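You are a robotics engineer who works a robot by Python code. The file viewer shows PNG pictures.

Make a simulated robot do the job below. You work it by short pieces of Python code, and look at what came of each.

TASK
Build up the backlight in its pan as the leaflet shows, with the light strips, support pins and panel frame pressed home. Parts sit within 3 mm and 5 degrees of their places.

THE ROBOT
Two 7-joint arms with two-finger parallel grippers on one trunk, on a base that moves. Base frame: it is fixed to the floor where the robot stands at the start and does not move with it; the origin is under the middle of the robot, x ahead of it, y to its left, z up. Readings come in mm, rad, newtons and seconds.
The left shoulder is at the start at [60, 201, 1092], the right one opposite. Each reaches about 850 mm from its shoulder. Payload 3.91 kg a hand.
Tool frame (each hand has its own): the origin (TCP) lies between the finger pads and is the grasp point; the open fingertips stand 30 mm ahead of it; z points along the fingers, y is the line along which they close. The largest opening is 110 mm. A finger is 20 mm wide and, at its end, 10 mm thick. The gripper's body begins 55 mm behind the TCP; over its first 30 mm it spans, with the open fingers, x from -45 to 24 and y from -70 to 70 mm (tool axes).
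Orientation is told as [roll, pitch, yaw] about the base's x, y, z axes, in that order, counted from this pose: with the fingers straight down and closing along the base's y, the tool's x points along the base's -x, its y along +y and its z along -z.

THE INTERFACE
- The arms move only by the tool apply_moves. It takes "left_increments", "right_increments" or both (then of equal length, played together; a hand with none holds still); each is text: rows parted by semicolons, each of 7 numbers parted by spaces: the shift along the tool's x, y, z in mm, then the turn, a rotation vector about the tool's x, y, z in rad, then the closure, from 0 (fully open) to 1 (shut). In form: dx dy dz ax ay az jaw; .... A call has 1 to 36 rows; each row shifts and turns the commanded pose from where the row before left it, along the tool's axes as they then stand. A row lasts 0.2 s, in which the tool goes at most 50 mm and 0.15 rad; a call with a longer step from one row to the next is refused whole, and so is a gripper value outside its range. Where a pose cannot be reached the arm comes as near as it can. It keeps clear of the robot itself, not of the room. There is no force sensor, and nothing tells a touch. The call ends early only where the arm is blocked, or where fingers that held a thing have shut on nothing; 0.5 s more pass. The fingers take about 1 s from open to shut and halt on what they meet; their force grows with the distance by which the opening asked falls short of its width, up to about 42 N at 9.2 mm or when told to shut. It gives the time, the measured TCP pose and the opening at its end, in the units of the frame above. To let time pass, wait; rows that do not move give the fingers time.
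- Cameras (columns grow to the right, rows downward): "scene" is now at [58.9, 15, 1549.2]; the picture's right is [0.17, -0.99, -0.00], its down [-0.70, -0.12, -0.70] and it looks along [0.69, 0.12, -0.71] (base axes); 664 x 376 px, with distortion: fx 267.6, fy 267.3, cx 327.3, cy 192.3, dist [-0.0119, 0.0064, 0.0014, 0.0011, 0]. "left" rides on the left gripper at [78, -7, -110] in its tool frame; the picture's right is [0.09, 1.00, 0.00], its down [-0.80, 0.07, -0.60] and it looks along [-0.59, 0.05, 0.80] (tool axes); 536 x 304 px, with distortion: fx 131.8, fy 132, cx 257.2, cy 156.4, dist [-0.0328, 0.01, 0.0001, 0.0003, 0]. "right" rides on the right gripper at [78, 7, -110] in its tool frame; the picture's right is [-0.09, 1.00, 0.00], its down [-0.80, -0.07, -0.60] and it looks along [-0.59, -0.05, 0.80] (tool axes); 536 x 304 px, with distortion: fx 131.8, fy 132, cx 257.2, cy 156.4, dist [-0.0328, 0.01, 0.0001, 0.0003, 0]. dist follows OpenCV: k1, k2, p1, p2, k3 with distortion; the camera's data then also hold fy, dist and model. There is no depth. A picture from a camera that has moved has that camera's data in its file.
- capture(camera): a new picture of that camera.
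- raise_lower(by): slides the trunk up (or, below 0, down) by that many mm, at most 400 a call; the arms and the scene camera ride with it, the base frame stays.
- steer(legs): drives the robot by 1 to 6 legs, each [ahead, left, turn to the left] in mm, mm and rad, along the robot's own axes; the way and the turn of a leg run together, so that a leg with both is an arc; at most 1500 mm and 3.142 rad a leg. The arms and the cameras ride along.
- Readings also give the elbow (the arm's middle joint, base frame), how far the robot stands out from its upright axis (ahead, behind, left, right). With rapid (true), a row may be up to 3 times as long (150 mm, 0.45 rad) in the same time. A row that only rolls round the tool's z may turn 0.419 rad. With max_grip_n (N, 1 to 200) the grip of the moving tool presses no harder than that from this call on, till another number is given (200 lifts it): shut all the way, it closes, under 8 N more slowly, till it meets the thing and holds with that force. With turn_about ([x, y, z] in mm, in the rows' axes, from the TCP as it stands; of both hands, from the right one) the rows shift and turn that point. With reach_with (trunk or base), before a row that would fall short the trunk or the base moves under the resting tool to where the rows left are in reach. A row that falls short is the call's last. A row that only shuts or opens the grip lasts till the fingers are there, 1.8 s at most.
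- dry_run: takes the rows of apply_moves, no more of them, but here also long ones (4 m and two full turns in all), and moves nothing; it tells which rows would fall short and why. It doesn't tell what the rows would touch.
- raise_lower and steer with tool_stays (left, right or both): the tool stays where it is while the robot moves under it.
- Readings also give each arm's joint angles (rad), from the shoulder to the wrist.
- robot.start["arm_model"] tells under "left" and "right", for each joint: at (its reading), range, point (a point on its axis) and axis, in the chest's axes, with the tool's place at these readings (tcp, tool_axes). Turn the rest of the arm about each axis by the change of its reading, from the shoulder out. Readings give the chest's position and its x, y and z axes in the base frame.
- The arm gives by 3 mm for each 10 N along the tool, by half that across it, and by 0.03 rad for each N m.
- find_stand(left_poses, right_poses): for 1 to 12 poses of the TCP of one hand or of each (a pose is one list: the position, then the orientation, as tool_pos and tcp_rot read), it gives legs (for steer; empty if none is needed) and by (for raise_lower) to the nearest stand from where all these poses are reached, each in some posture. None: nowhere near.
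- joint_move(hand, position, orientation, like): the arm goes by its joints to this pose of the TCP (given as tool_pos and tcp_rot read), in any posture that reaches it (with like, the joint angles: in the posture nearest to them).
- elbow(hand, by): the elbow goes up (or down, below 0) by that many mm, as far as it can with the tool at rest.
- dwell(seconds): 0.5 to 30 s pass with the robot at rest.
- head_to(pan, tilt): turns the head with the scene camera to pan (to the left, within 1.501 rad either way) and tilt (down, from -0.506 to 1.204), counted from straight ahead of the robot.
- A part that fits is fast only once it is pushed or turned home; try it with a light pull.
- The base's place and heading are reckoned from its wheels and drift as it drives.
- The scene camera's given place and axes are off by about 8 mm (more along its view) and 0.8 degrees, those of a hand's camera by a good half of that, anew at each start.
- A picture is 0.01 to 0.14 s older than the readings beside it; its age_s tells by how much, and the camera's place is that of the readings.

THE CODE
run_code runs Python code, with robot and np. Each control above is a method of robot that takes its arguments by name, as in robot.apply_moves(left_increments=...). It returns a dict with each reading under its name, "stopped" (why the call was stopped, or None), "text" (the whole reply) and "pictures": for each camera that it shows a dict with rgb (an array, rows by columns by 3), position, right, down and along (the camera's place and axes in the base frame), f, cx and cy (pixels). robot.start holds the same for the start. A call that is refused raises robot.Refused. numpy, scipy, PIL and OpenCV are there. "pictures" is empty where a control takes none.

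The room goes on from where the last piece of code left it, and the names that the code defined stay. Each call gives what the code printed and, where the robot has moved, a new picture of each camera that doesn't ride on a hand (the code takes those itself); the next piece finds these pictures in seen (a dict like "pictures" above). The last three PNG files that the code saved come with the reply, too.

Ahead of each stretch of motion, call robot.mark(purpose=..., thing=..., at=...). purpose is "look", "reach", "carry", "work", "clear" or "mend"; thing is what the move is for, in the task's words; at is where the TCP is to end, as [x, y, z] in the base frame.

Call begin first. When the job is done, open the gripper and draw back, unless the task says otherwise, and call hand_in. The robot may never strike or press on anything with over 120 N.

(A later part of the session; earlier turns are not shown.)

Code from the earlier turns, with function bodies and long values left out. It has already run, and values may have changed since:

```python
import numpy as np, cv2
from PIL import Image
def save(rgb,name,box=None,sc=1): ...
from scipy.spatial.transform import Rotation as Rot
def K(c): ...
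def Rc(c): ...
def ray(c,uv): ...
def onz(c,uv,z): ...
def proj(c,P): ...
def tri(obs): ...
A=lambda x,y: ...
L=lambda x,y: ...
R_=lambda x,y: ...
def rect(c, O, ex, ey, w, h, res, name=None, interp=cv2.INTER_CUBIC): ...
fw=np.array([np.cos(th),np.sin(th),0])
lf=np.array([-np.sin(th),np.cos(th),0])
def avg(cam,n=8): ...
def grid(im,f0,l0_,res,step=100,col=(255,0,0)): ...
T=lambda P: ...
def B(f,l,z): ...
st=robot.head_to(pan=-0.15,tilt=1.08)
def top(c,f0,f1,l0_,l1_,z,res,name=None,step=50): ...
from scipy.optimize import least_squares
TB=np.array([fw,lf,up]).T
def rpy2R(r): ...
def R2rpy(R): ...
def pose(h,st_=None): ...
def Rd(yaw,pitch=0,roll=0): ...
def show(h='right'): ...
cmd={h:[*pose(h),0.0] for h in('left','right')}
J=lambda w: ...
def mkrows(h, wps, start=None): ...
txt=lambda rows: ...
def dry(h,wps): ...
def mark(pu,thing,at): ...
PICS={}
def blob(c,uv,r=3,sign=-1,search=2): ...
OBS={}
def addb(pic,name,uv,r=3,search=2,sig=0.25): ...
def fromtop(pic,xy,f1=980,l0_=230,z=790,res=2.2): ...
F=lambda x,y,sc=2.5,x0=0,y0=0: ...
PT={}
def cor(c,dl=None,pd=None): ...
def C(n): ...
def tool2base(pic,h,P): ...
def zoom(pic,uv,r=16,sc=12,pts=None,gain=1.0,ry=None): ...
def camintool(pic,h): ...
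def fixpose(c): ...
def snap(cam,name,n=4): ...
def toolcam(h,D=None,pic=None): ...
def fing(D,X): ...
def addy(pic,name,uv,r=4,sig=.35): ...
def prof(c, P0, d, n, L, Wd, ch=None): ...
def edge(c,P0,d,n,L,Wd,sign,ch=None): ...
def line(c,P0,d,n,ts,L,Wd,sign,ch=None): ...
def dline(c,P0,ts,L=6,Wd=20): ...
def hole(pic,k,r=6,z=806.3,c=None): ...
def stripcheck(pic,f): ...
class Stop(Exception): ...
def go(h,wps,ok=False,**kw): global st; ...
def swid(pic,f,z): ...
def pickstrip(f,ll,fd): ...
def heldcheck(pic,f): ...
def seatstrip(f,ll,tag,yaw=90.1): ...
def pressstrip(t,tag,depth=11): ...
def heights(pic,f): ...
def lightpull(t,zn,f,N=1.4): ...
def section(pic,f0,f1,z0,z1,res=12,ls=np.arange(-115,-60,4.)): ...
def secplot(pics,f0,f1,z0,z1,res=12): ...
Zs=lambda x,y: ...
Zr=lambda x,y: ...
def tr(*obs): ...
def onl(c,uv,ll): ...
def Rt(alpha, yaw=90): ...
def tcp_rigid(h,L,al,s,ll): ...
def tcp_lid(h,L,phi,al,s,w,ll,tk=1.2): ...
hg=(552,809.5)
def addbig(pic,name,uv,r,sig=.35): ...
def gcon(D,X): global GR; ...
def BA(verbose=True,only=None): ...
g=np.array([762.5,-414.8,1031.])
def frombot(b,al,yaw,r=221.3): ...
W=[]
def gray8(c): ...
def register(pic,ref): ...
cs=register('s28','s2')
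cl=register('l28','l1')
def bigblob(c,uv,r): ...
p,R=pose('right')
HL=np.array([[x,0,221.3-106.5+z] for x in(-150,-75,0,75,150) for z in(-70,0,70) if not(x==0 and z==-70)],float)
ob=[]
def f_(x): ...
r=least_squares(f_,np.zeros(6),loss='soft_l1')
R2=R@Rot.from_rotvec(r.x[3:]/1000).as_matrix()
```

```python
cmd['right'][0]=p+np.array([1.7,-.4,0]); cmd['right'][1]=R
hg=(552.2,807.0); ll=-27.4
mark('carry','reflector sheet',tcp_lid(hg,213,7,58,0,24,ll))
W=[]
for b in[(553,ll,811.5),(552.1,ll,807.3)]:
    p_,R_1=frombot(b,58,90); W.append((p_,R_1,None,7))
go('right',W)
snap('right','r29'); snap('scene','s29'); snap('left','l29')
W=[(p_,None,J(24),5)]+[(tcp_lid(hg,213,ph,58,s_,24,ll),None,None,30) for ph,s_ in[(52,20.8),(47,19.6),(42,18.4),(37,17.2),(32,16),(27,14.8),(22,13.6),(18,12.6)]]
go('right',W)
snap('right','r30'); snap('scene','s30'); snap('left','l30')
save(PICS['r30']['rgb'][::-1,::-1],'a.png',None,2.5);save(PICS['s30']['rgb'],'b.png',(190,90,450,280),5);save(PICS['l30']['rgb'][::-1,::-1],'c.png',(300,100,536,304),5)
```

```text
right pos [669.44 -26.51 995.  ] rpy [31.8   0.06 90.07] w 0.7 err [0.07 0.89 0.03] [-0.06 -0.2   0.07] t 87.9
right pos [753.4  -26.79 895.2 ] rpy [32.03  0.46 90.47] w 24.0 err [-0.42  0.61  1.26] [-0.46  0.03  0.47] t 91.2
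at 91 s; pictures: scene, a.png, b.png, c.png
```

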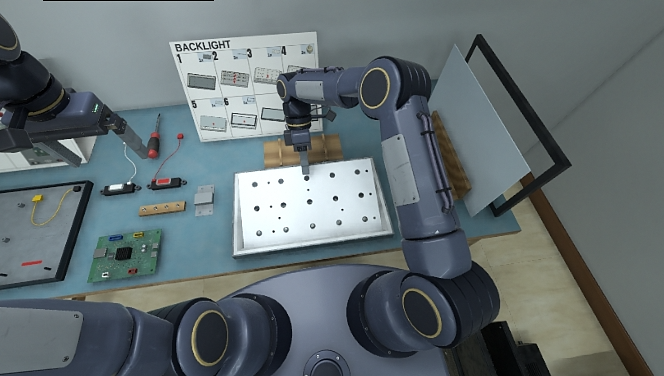

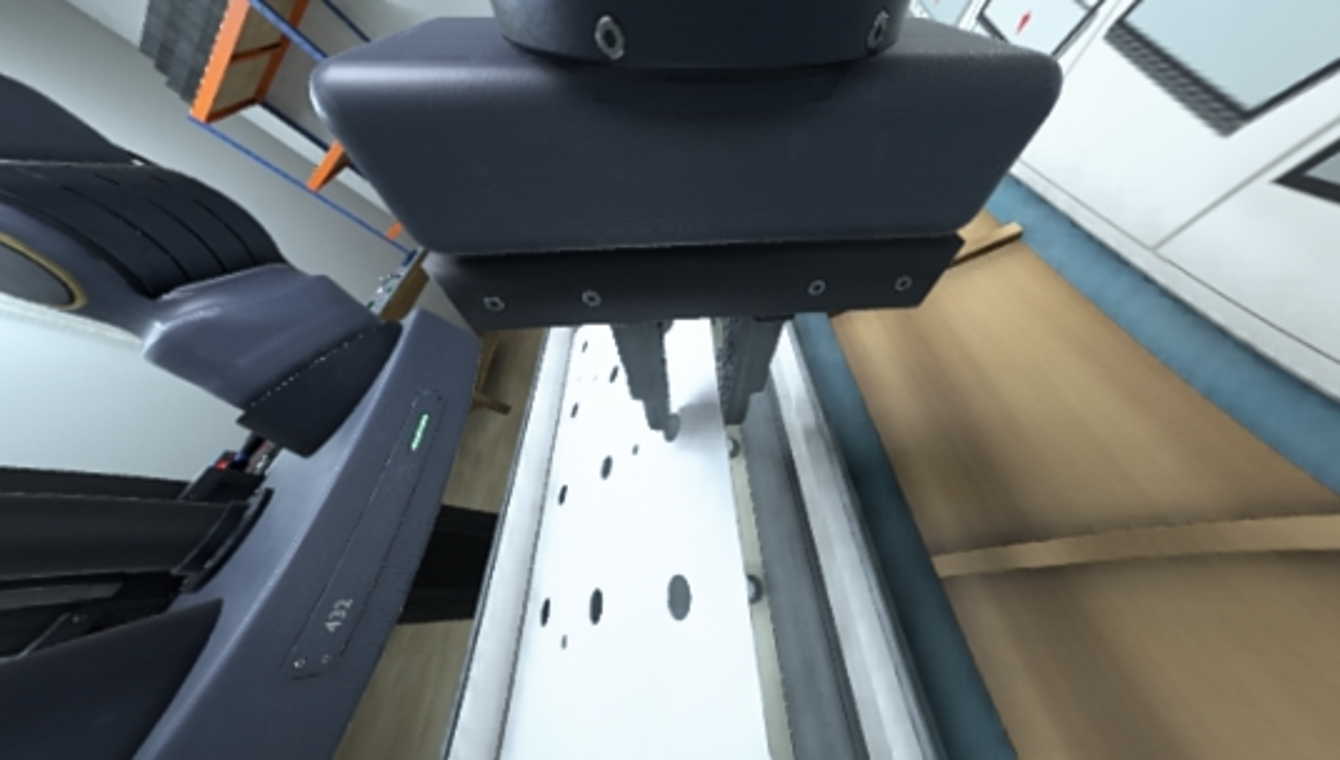

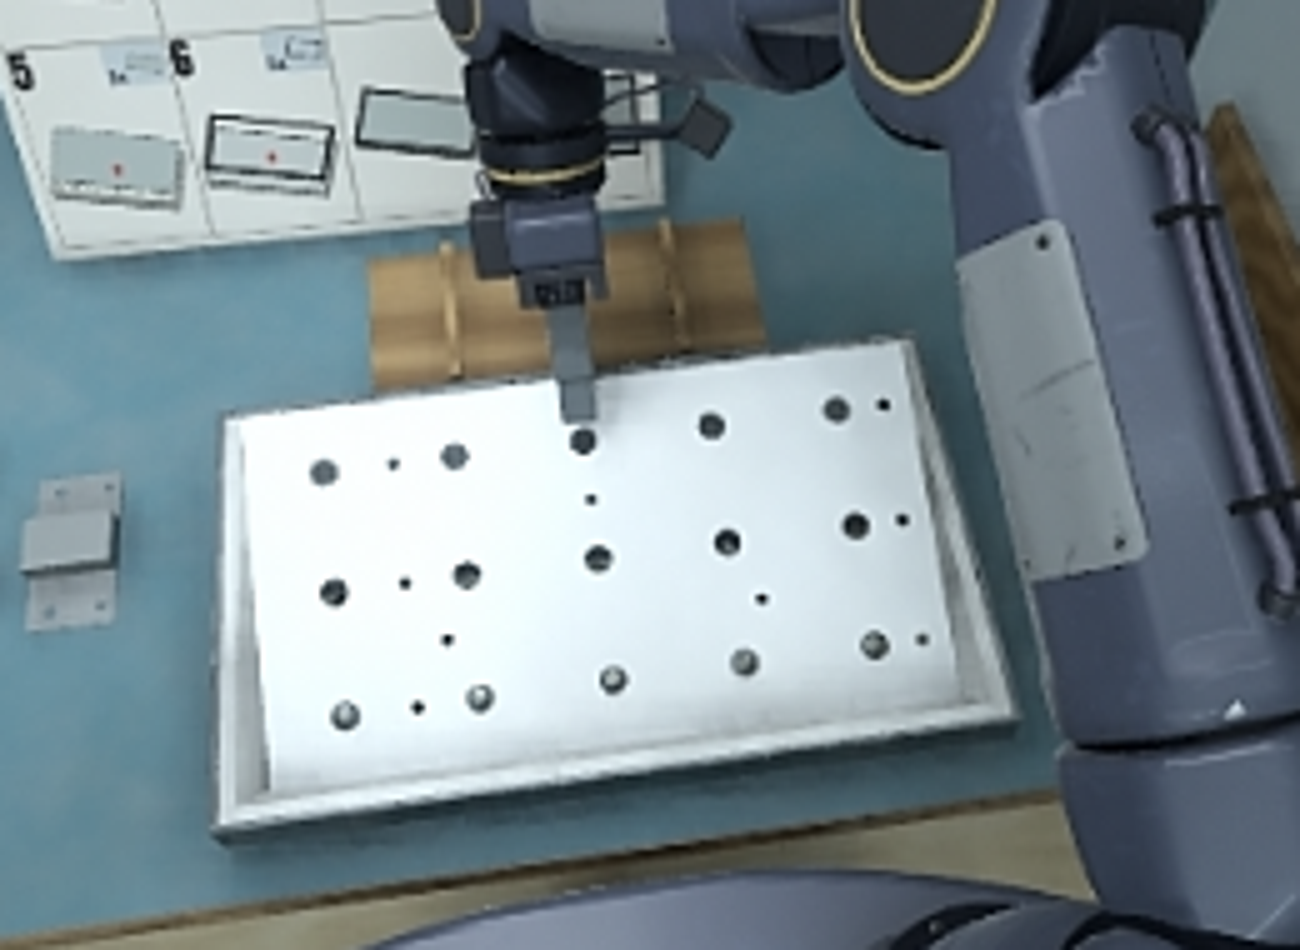

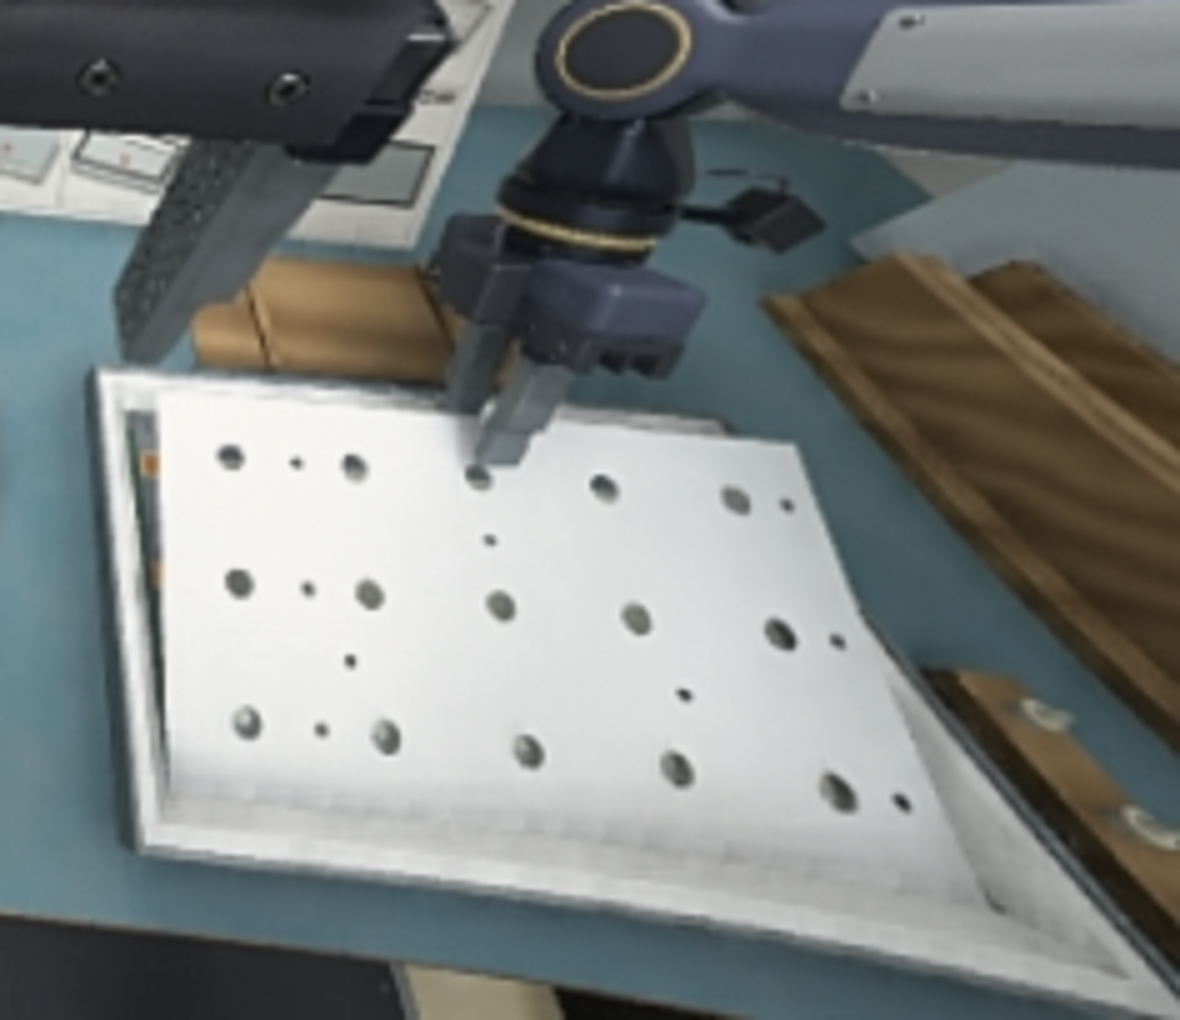

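```python
def fitsheet(tag,phi,f0=551.5,z0=807):
    cs=register('s'+tag,'s2'); cl=register('l'+tag,'l1')
    HL=np.array([[106.5+z,x,0] for x in(-150,-75,0,75,150) for z in(-70,0,70) if not(x==0 and z==70)],float)
    R=Rot.from_euler('y',-phi,degrees=True).as_matrix(); p=np.array([f0,-27.4,z0]); ob=[]
    for c,r_ in((cs,6),(cl,7)):
        for h_ in HL: ob.append((c,h_,bigblob(c,proj(c,TB@(p+R@h_))[0],r_)))
    def f_(x):
        R2=Rot.from_rotvec(x[3:]/1000).as_matrix()@R; return np.r_[np.concatenate([(proj(c,TB@(p+x[:3]+R2@h_))[0]-uv)/.2 for c,h_,uv in ob]),x/np.array([3,3,3,20,50,20])]
    r=least_squares(f_,np.zeros(6),loss='soft_l1'); R2=Rot.from_rotvec(r.x[3:]/1000).as_matrix()@R
    print('hinge',p+r.x[:3],'rot',np.degrees(r.x[3:]/1000),'edge',p+r.x[:3]+R2@[213,0,0]); return p+r.x[:3]+R2@[213,0,0]
E=fitsheet('30',18); p,R=pose('right'); e=R.T@(E-p); print('edge in tool',e)
assert 12<e[2]<24
W=[(tcp_lid(hg,213,ph,58,s_,24,ll),None,None,30) for ph,s_ in[(15,11.5),(12.5,10.3),(10,8.8),(8.3,7),(7.3,4),(7,1),(7,-3),(7,-10),(7,-30)]]
go('right',W)
snap('right','r31'); snap('scene','s31'); snap('left','l31')
save(PICS['r31']['rgb'][::-1,::-1],'a.png',None,2.5);top(register('s31','s2'),500,800,220,-280,809,2.6,'b.png');save(PICS['l31']['rgb'][::-1,::-1],'c.png',(300,100,536,304),5)
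```

```text
s30 reg 112 [-1.59 -0.88  0.85 -0.43  0.68 -0.68] med 0.033816095552675264
l30 reg 60 [ 0.99 -0.06  0.04  0.11 -0.49 -0.65] med 0.060513540187002945
hinge [549.08 -28.07 808.97] rot [0.12 1.01 0.02] edge [752.79 -28.12 871.21]
edge in tool [  1.12 -12.2   20.68]
right pos [785.61 -28.76 890.9 ] rpy [32.03  0.29 90.53] w 23.9 err [ 0.38 -1.36  0.7 ] [-0.29  0.03  0.53] t 93.5
s31 reg 112 [-1.65 -1.03  0.79 -0.55  0.78 -0.75] med 0.038315687943544674
at 93 s; pictures: scene, a.png, b.png, c.png
```

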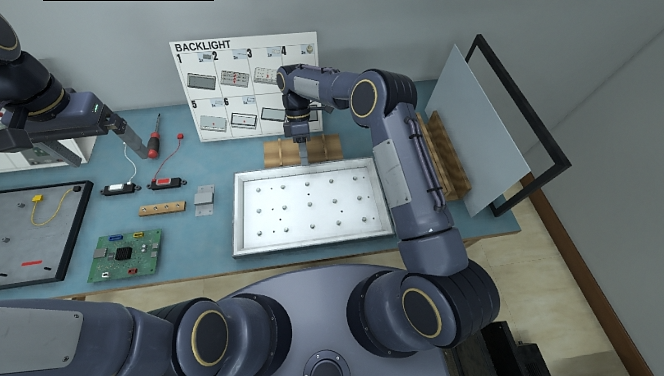

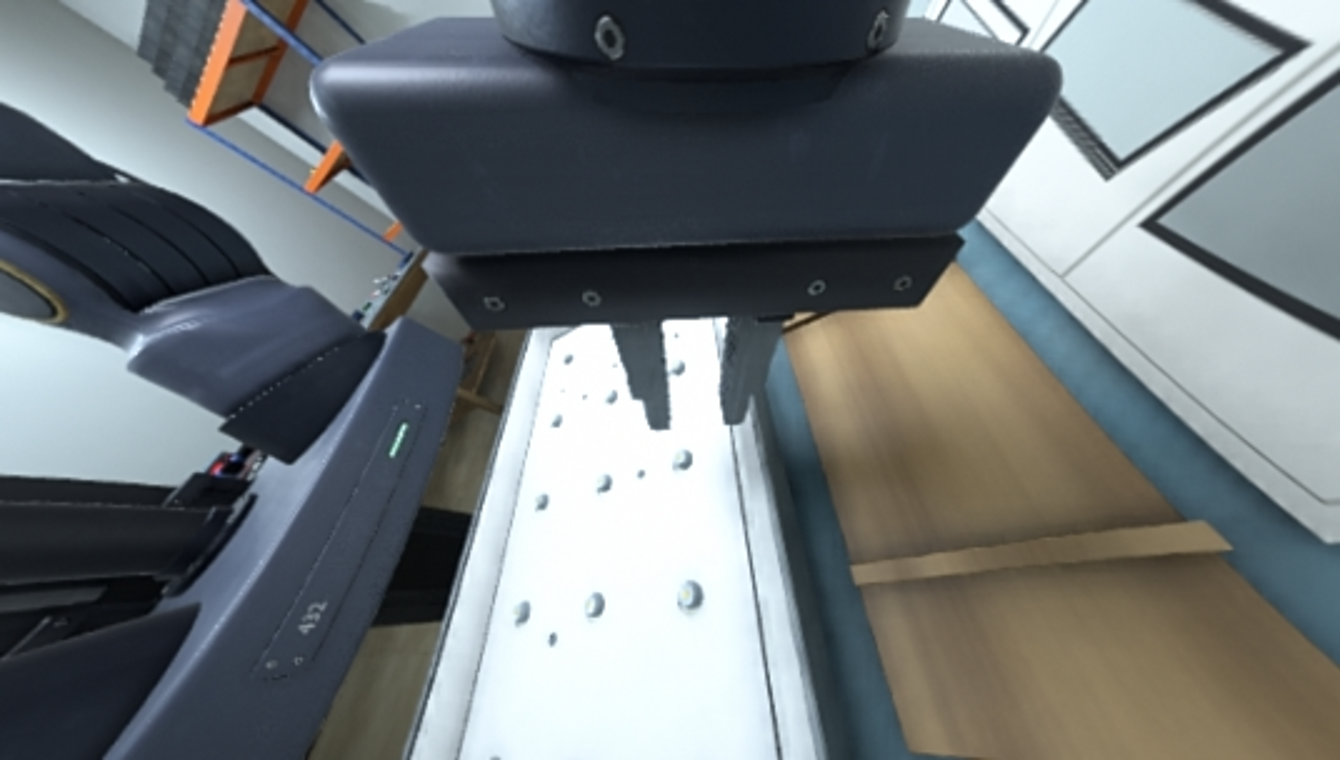

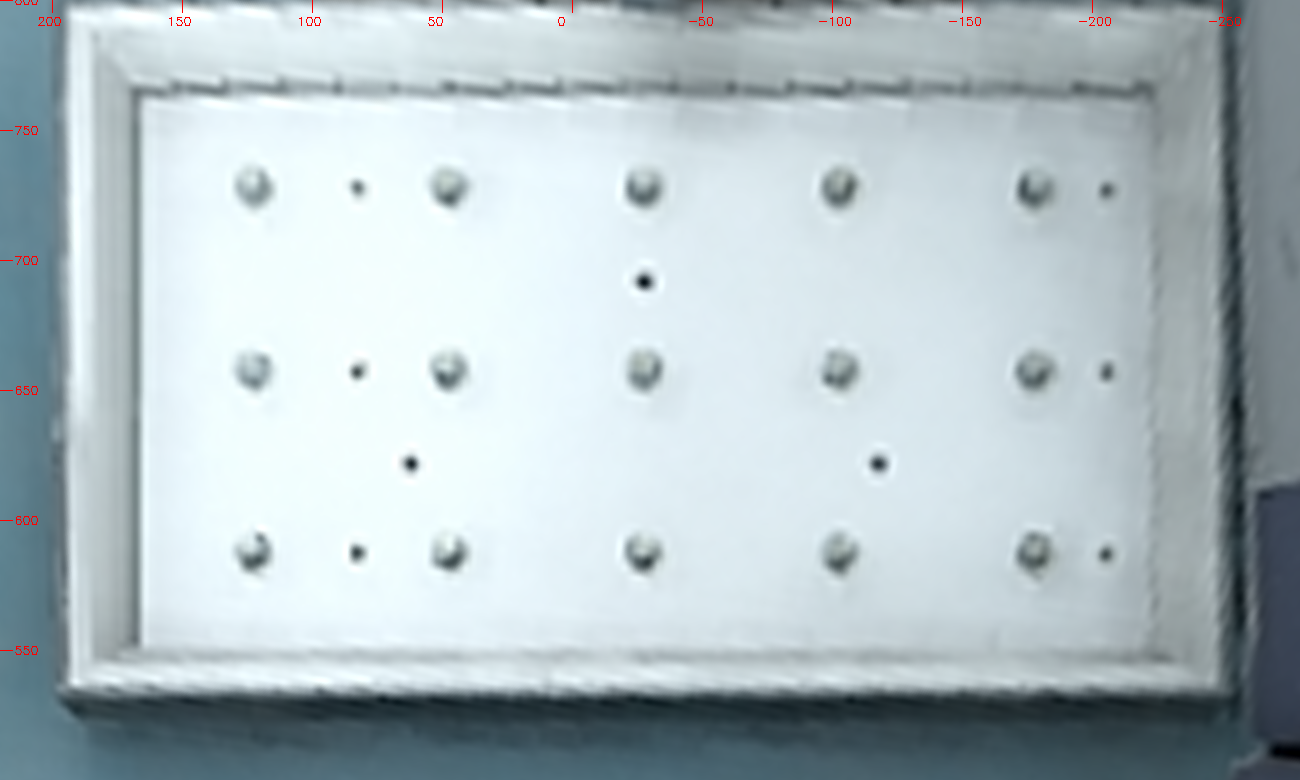

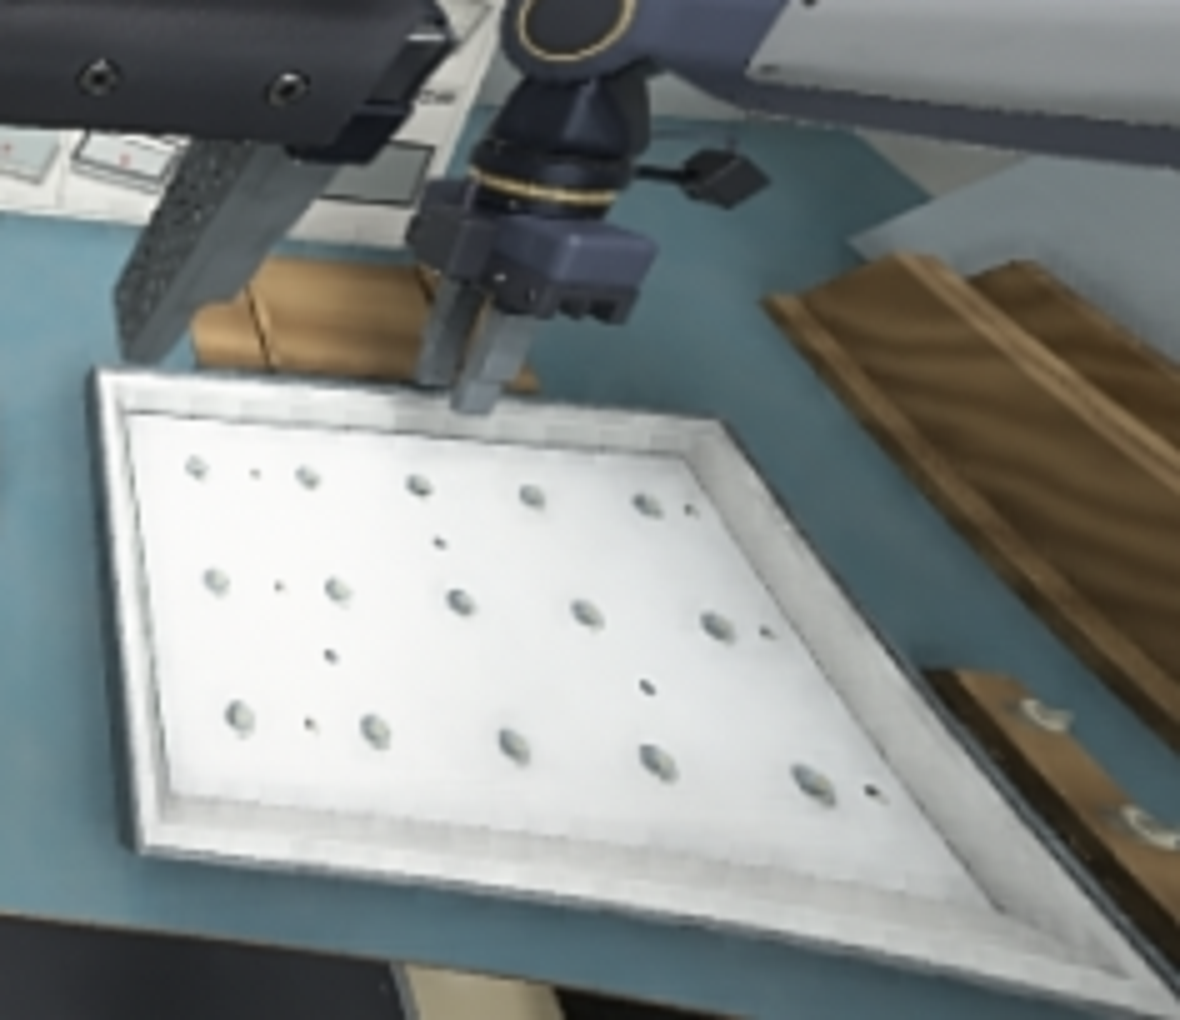

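```python
pin0={}
for k,a,b,c_ in[('p1',(1193,910),(1169,943),(649,727)),('p2',(1193,819),(1171,850),(684,680)),('p3',(1192,728),(1171,758),(716,637))]:
    P,e=tr(('s2',fromtop('s2',a)),('r1',fromtop('r1',b)),('r2',F(*c_))); pin0[k]=P; print(k,P,e)
ims=[zoom(p,proj(C(p),TB@pin0[k])[0],12,10,gain=1.1) for k in('p2','p3') for p in('s2','r1','r2','r24','l1','r27')]
Image.fromarray(np.vstack([np.hstack(ims[:6]),np.hstack(ims[6:])])).save('a.png')
Image.fromarray(np.hstack([zoom('r31',F(690,596),14,12),zoom('r31',F(580,615),14,12),zoom('s2',(309,49),14,12,gain=1.3),zoom('s1',(390,149),14,12,gain=1.3)])).save('b.png')
```

```text
p1 [ 552.69 -307.39  818.63] [array([0.1, 0.1]), array([0.1, 0.1]), array([-0.1,  0.1])]
p2 [ 592.57 -307.73  818.25] [array([0.1, 0.1]), array([ 0.2, -0. ]), array([-0.3, -0. ])]
p3 [ 632.86 -307.63  817.51] [array([-0. ,  0.1]), array([0.2, 0.2]), array([-0.1, -0.3])]
at 93 s; pictures: a.png, b.png
```

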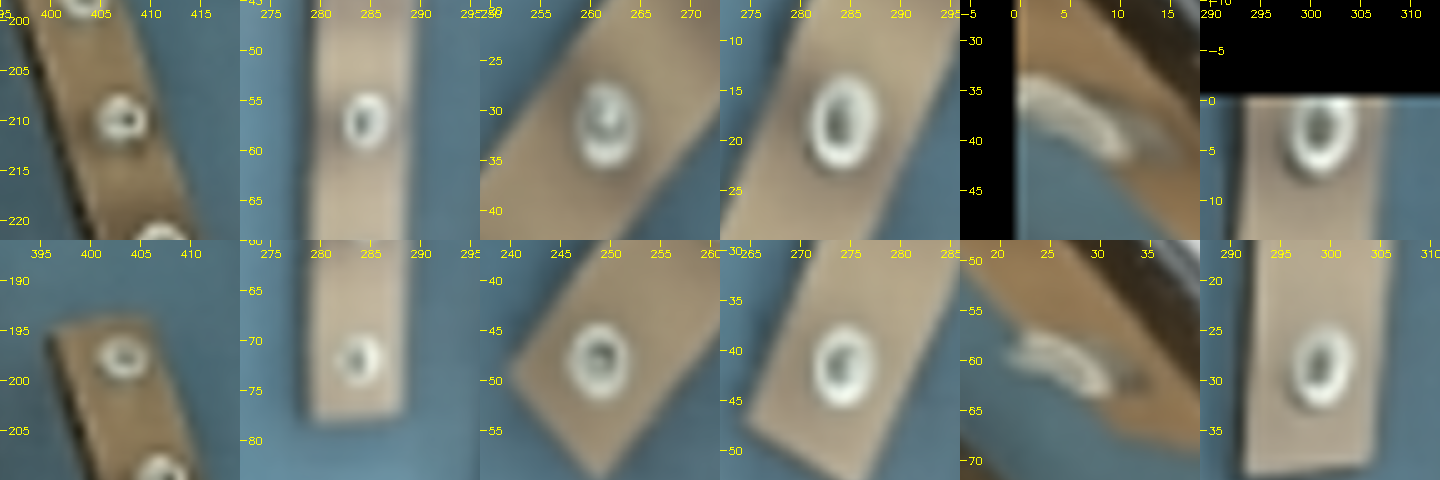

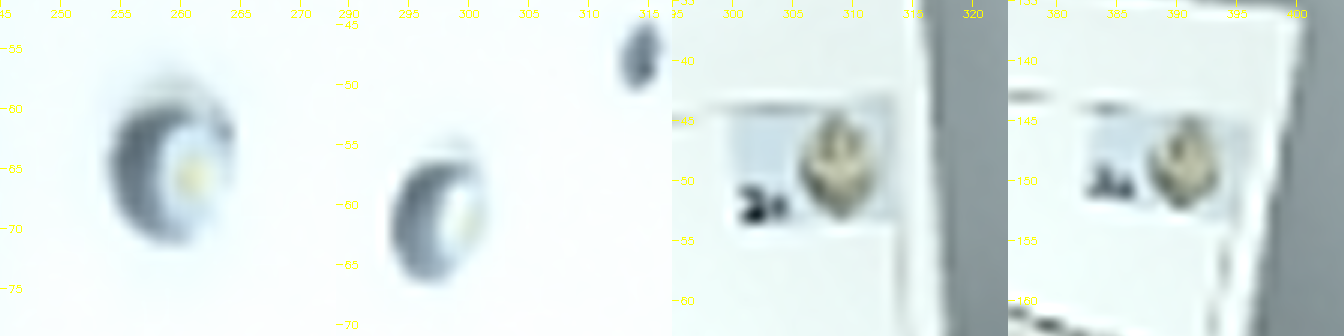

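```python
mark('reach','support pin',(632.8,-307.6,846))
go('right',[((775,-70,905),Rt(60),J(28),45),((690,-285,900),Rt(73),None,45)])
snap('right','r32')
go('right',[((655,-304,887),Rt(83),None,40),((632.8,-307.6,870),Rt(90),None,30)])
snap('right','r33'); snap('scene','s33')
save(PICS['r32']['rgb'][::-1,::-1],'a.png',(180,110,380,250),6);save(PICS['r33']['rgb'][::-1,::-1],'b.png',(160,110,360,250),6)
print(st['right_elbow'],TB.T@st['right_elbow'])
```

```text
right pos [ 690.79 -287.42  901.3 ] rpy [16.79  0.4  90.24] w 27.8 err [ 0.79 -2.42  1.3 ] [-0.4  -0.21  0.24] t 96.1
right pos [ 635.2  -308.89  871.1 ] rpy [-0.17  0.11 90.3 ] w 27.8 err [ 2.4  -1.29  1.1 ] [-0.11 -0.17  0.3 ] t 97.0
[607.3, -31.3, 1355.8] [ 497.21 -350.1  1355.8 ]
at 97 s; pictures: scene, a.png, b.png
```

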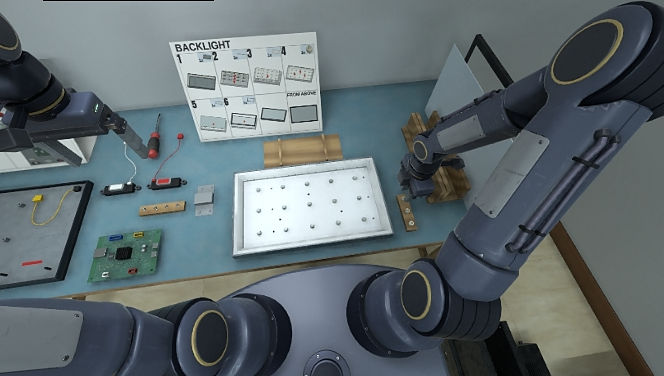

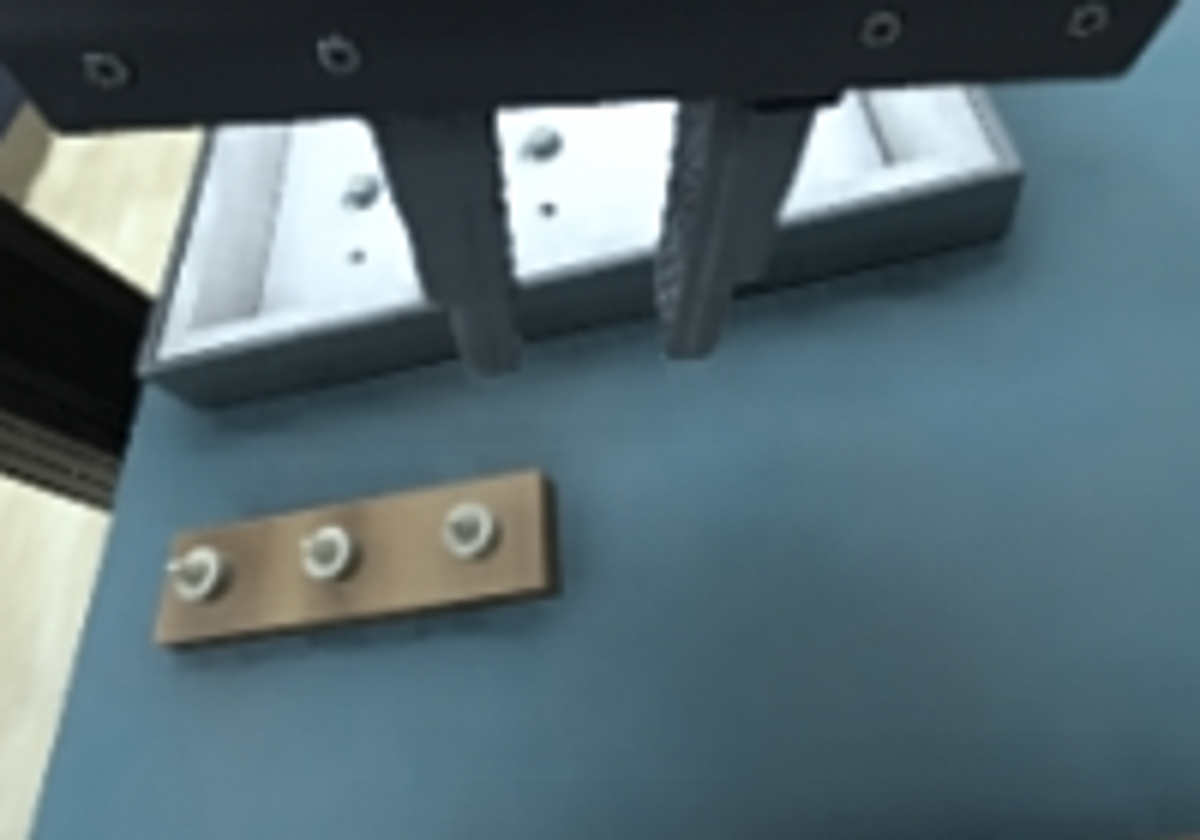

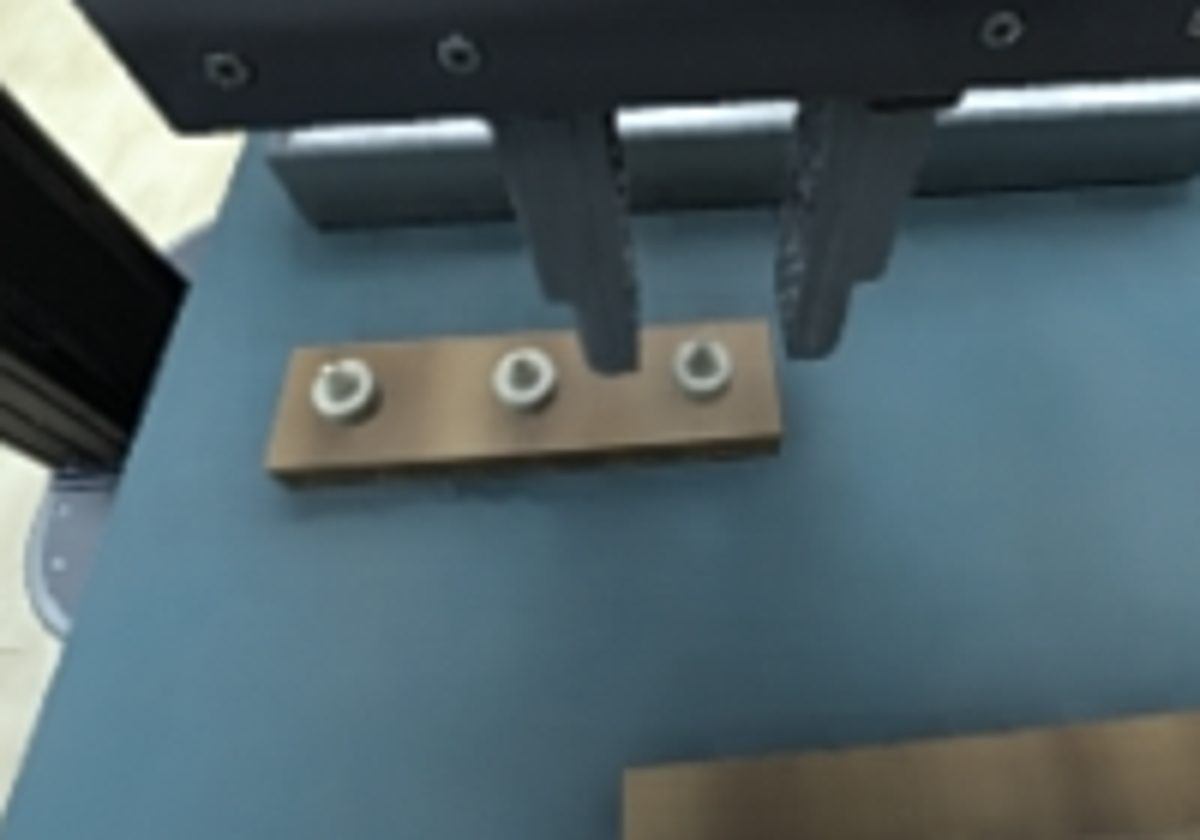

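```python
Fa=lambda x,y:F(x,y,6,180,110); Fb=lambda x,y:F(x,y,6,160,110)
def disc(pic,P,z,rad=7,c=None):
    c=c or C(pic); res=10; im=rect(c,B(P[0]+13,P[1]+13,z),-lf,-fw,26,26,res)[...,2]
    best=None; a=np.linspace(0,2*np.pi,48,endpoint=False)
    from scipy.optimize import minimize; from scipy.ndimage import map_coordinates as mc
    f=lambda x:-np.mean(mc(im,[130+10*(x[0]+(x[2]-.9)*np.sin(a)),130+10*(x[1]+(x[2]-.9)*np.cos(a))],order=1)-mc(im,[130+10*(x[0]+(x[2]+.9)*np.sin(a)),130+10*(x[1]+(x[2]+.9)*np.cos(a))],order=1))
    x0=min([(i,j,rad) for i in np.arange(-4,4.1,1) for j in np.arange(-4,4.1,1)],key=f)
    x=minimize(f,x0,method='Nelder-Mead',options=dict(initial_simplex=np.array(x0)+np.vstack([np.zeros(3),np.eye(3)*.5]))).x
    Q=np.array([P[0]-x[0],P[1]-x[1],z]); return Q,x[2],proj(c,TB@Q)[0]
for p in('r32','r33','r2','r1','s2','r24'):
    for k in('p1','p2','p3'):
        if p=='r24' and k=='p1': continue
        Q,rad,uv=disc(p,pin0[k],817.5); OBS[p,k]=(uv,.25); print(p,k,Q,round(rad,2))
for k,a,b,c_ in[('k1',(177,537),(295,350),(623,730)),('k2',(156,644),(268,472),None),('k3',(544,589),(780,436),(739,630)),('k4',(540,469),(766,321),(716,609))]:
    OBS['r32',k]=(Fa(*a),.4); OBS['r33',k]=(Fb(*b),.4)
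    if c_: OBS['r2',k]=(F(*c_),.6)
OBS['r32','t1']=(Fa(171,567),.5); OBS['r33','t1']=(Fb(328,367),.5)
OBS['r32','q1']=(Fa(139,377),.5); OBS['r33','q1']=(Fb(268,158),.5)
OBS['r32','q2']=(Fa(205,408),.5); OBS['r33','q2']=(Fb(318,229),.5)
OBS['r32','q3']=(Fa(1008,236),.5); OBS['r33','q3']=(Fb(1186,178),.5)
BA(only='pktq')
Image.fromarray(np.hstack([zoom('r32',OBS['r32','p1'][0],12,16,gain=1.2),zoom('r33',OBS['r33','p1'][0],12,16,gain=1.2),zoom('r33',OBS['r33','p3'][0],12,16,gain=1.2)])).save('b.png')
```

```text
r32 p1 [ 550.2  -307.66  817.5 ] 6.75
r32 p2 [ 590.62 -307.67  817.5 ] 6.6
r32 p3 [ 631.2  -307.69  817.5 ] 6.63
r33 p1 [ 552.43 -305.95  817.5 ] 6.64
r33 p2 [ 593.25 -306.2   817.5 ] 6.62
r33 p3 [ 633.89 -306.31  817.5 ] 6.44
r2 p1 [ 552.27 -307.34  817.5 ] 6.51
r2 p2 [ 592.49 -307.19  817.5 ] 6.58
r2 p3 [ 632.55 -307.46  817.5 ] 6.71
r1 p1 [ 552.74 -306.55  817.5 ] 6.61
r1 p2 [ 592.86 -306.86  817.5 ] 6.93
r1 p3 [ 632.85 -307.66  817.5 ] 7.27
s2 p1 [ 553.22 -308.14  817.5 ] 6.8
s2 p2 [ 593.63 -308.21  817.5 ] 6.9
s2 p3 [ 633.47 -308.22  817.5 ] 6.88
r24 p2 [ 592.81 -306.77  817.5 ] 6.41
r24 p3 [ 633.03 -307.13  817.5 ] 6.48
l1 rms 0.09 [ 0.08 -0.03 -0.08  0.36 -0.56  0.48] []
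r1 rms 0.14 [ 0.51 -0.32 -0.22  0.63 -0.49  0.75] []
r12 rms 0.03 [-0.99  0.17  0.08 -0.07 -0.51 -0.15] []
r17 rms 0.03 [-0.24  0.98  0.23 -0.67 -0.1  -0.22] []
r18a rms 0.03 [-0.06 -0.46 -0.86  0.4   0.13 -0.29] []
r18b rms 0.03 [-0.44 -1.23 -0.56  0.72  0.   -0.42] []
r19a rms 0.02 [-1.06 -0.28 -0.3   0.21 -0.58 -0.18] []
r19b rms 0.02 [-0.67 -0.33 -0.39  0.26 -0.39 -0.12] []
r19d rms 0.04 [-0.08  0.75 -0.   -0.41 -0.33  0.32] []
r2 rms 0.34 [ 0.6   0.26 -0.58  0.26  1.46  0.24] [('k3', array([-0.1, -1.9]))]
r21 rms 0.02 [-1.14 -0.52  0.51  0.04 -0.64 -0.6 ] []
r22 rms 0.05 [ 0.46 -0.44  0.51 -0.02  0.23 -0.27] []
r24 rms 0.14 [-0.04 -0.2   0.02  0.28 -0.46  0.04] []
r25 rms 0.14 [-0.05  0.6   0.51 -1.06 -0.73  0.52] []
r3 rms 0.07 [ 0.58  0.54 -0.19 -0.07  1.14 -0.57] []
r32 rms 0.14 [-0.63  0.82  0.35 -0.68 -0.32 -0.32] []
r33 rms 0.11 [ 0.67 -0.26 -0.    0.22  0.46  0.18] []
r4 rms 0.05 [ 0.42  0.85  0.62 -0.65 -0.04  0.02] []
r5 rms 0.04 [ 0.47 -0.66 -0.39  0.36  0.13  0.29] []
r6 rms 0.02 [-0.05  0.48  0.35 -0.3   0.05 -0.11] []
r7 rms 0.05 [ 0.74 -0.09  1.24 -0.04  0.77  0.3 ] []
r8 rms 0.03 [ 0.73 -0.5  -0.63  0.32  0.26  0.13] []
r9 rms 0.04 [ 0.67 -0.5  -0.69  0.35  0.28  0.05] []
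s1 rms 0.08 [ 0.02  0.05  0.07 -0.09  0.31 -0.2 ] []
s2 rms 0.11 [-0.06 -0.04 -0.09  0.07 -0.01  0.36] []
scene [-1.84  0.33 -1.36 -0.47 10.19  4.95] +- [2.69 2.37 1.59 2.98 3.43 2.21]
left [ 1.36 -0.53 -3.12  4.22 -7.19  5.92] +- [1.71 2.23 2.99 4.33 3.83 3.24]
right [ 0.73 -0.03 -1.97 -1.83 -2.9  -6.07] +- [0.32 0.6  0.8  1.73 1.64 1.69]
k1 [ 535.82 -293.33  811.48] +- [1.17 0.92 1.98]
k2 [ 535.87 -322.18  810.29] +- [1.6  0.94 2.48]
k3 [ 649.81 -322.05  809.6 ] +- [0.67 0.78 2.01]
k4 [ 650.05 -292.55  810.37] +- [0.67 0.93 1.99]
p1 [ 552.71 -307.23  819.6 ] +- [0.59 0.56 1.19]
p2 [ 592.87 -307.24  819.43] +- [0.54 0.54 1.22]
p3 [ 632.92 -307.41  819.4 ] +- [0.52 0.54 1.24]
q1 [ 527.2  -248.53  831.48] +- [2.12 2.12 2.71]
q2 [ 527.26 -247.31  800.02] +- [2.37 2.38 3.5 ]
q3 [ 791.45 -243.18  793.43] +- [2.11 2.3  3.53]
t1 [ 553.99 -308.17  830.82] +- [1.53 1.16 2.41]
at 97 s; pictures: b.png
```

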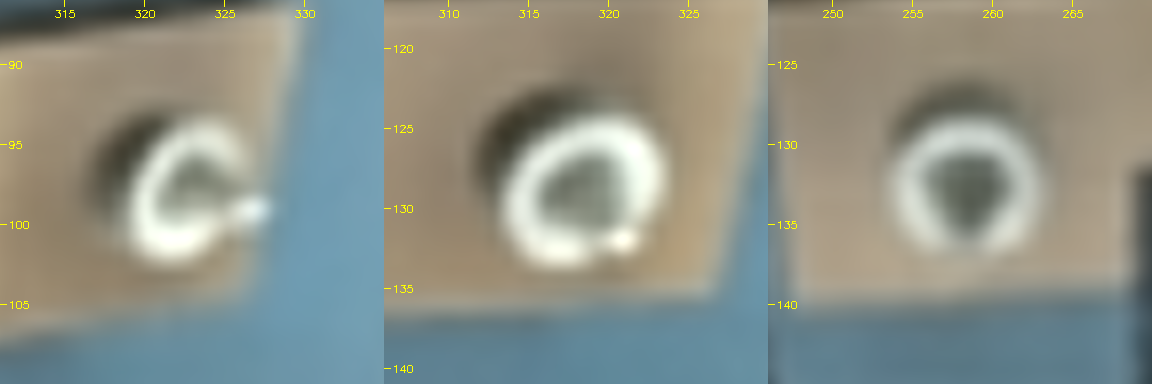

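```python
OBS.pop(('r2','k3'))
cmd['right'][0]+=np.array([1.3,-1.5,1.0]); cmd['right'][1]=Rot.from_rotvec(np.radians([-.2,-.15,.3])).as_matrix()@cmd['right'][1]
def pickpin(k,hk,tag):
    g=np.array([PT[k][0],PT[k][1],846.])
    mark('reach','support pin',g)
    go('right',[(g+[0,0,7],Rd(90),None,20),(g,None,None,7),(g,None,1.0,5)],max_grip_n=35)
    snap('right',tag+'g')
    assert 9<st['right_width']<15
    t=np.array([PT[hk][0],PT[hk][1],860.]); d=(t-g)*[1,1,0]; d/=np.linalg.norm(d)
    mark('carry','support pin',t-[0,0,16])
    go('right',[(g+[0,0,14],None,None,8),(g+d*4+[0,0,36],None,None,30),(g+d*35+[0,0,48],None,None,40),(t-d*35+[0,0,30],None,None,46),(t-d*6+[0,0,18],None,None,40),(t,None,None,20)])
    snap('right',tag+'h')
pickpin('p3','Hm','r34')
save(PICS['r34g']['rgb'][::-1,::-1],'a.png',(200,110,360,220),6);save(PICS['r34h']['rgb'][::-1,::-1],'b.png',(140,110,400,304),5)
```

```text
right pos [ 632.95 -306.65  846.9 ] rpy [ 0.17  0.11 90.18] w 11.3 err [0.03 0.76 0.9 ] [-0.11  0.17  0.18] t 99.0
right pos [692.43 -28.1  859.2 ] rpy [ 0.17  0.11 90.18] w 11.3 err [-0.39 -0.7  -0.8 ] [-0.11  0.17  0.18] t 102.1
at 102 s; pictures: scene, a.png, b.png
```

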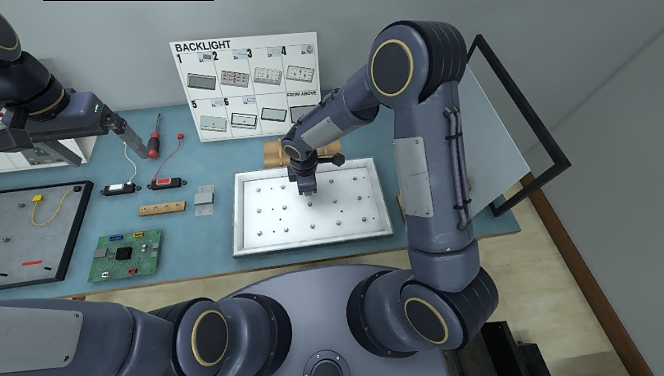

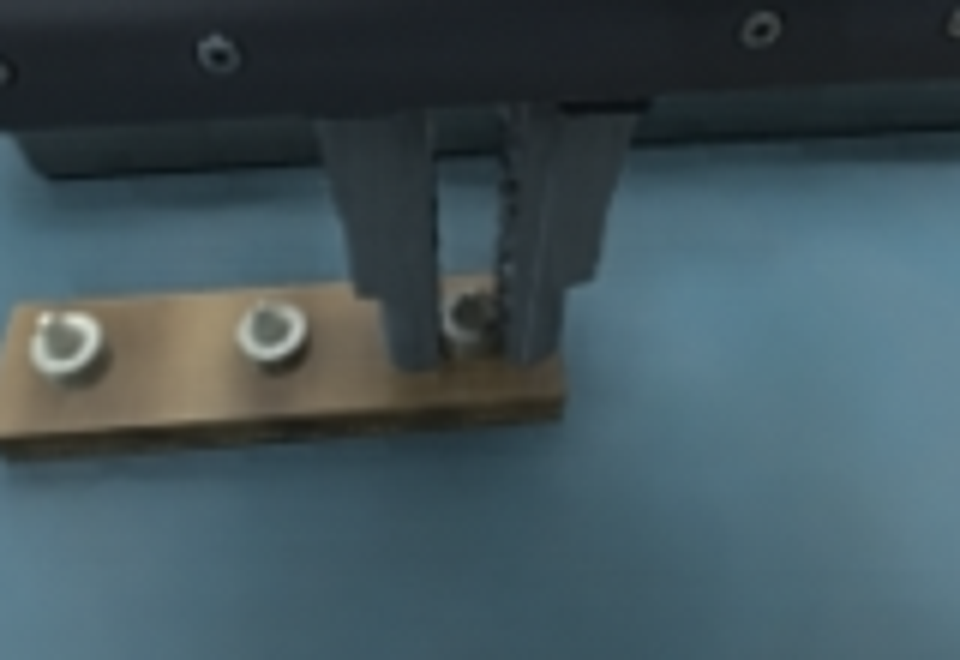

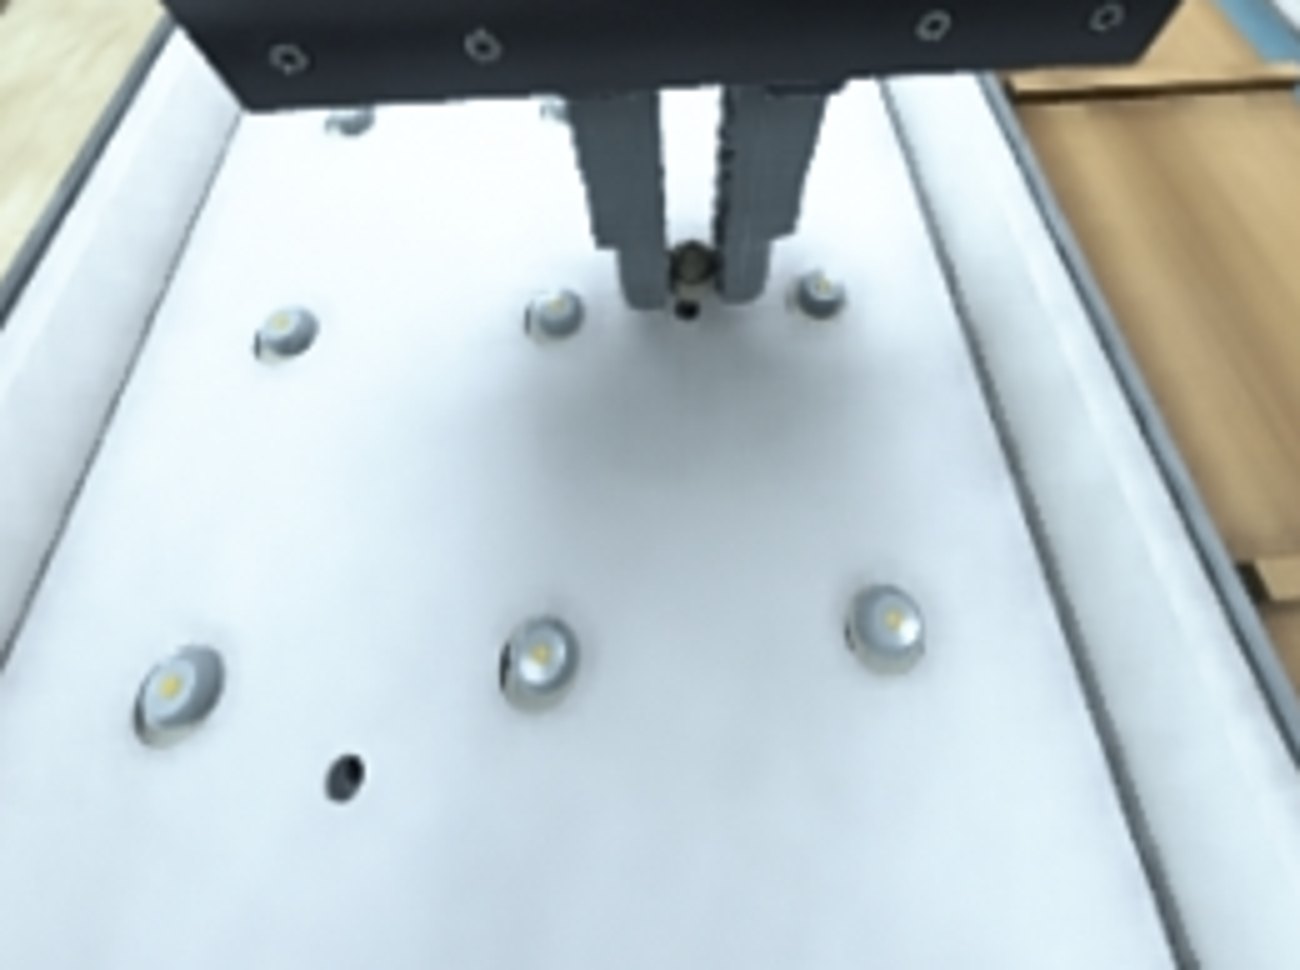

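```python
LENS=[np.array([657.8+a,-27.4+b,815.2]) for a in(-70,0,70) for b in(-150,-75,0,75,150)]
def ydot(c,uv):
    c=dict(c); rgb=c['rgb']; y=np.clip(128+2*((rgb[...,0]+rgb[...,1])/2-rgb[...,2]),0,255); c['rgb']=np.dstack([y]*3)
    return blob(c,uv,r=3,sign=1,search=2)
def tcp_from(c,h='right'):
    tc=toolcam(h); Rw=Rc(c).T@Rc(tc); return TB.T@(c['position']-Rw@tc['position']),TB.T@Rw
def solvecam(pic,ob,sig=.2):
    c=cor(PICS[pic])
    r=least_squares(lambda x:np.r_[((proj(cor(c,x),np.array([o[0] for o in ob])@TB.T)-np.array([o[1] for o in ob]))/sig).ravel(),x/np.array([1.2,1.2,1.2,2,2,2])],np.zeros(6),loss='soft_l1')
    c2=cor(c,r.x); p,R=tcp_from(c2); print(pic,'n',len(ob),'res %.2f'%(np.abs(r.fun[:-6]).max()*sig),'true tcp',p,'tip',p+R@[0,0,32],'cmd',cmd['right'][0]); return c2,p,R
def lensloc(pic):
    c=cor(PICS[pic]); ob=[]
    for P in LENS:
        uv=proj(c,TB@P)[0]
        if 60<uv[0]<460 and 8<uv[1]<168 and not(abs(uv[0]-257)<24 and uv[1]>126) and np.linalg.norm(TB@P-c['position'])<230:
            b=ydot(c,uv)
            if b and b[1]>35: ob.append((P,b[0]))
    return solvecam(pic,ob)
def griploc(pic,ks,k):
    ob=[(PT[j],disc(pic,PT[j],PT[j][2],6.5)[2]) for j in ks]
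    c,p,R=solvecam(pic,ob); e=R.T@(PT[k]-p); print('pin disc top in tool',e); return e
e=griploc('r34g',('p1','p2'),'p3')
c,p,R=lensloc('r34h'); print('pin foot',p+R@[e[0],0,e[2]+7.5])
Image.fromarray(zoom('r34h',(257,140),16,24,proj(c,np.array([p+R@[e[0]+x,y,e[2]+z] for x,y,z in[(0,0,-12),(6.5,0,0),(-6.5,0,0),(6.5,0,7.5)]]+[PT['Hm']])@TB.T),gain=1.3)).save('a.png')
top(c,570,770,20,-150,809.5,6,'c.png',10);
```

```text
r34g n 2 res 0.07 true tcp [ 632.57 -307.13  846.2 ] tip [ 632.48 -307.2   814.2 ] cmd [692.82 -27.4  860.  ]
pin disc top in tool [ 0.23 -0.42 26.8 ]
r34h n 6 res 0.26 true tcp [693.13 -27.41 858.65] tip [693.08 -27.46 826.65] cmd [692.82 -27.4  860.  ]
pin foot [693.08 -27.69 824.36]
at 102 s; pictures: a.png, c.png
```

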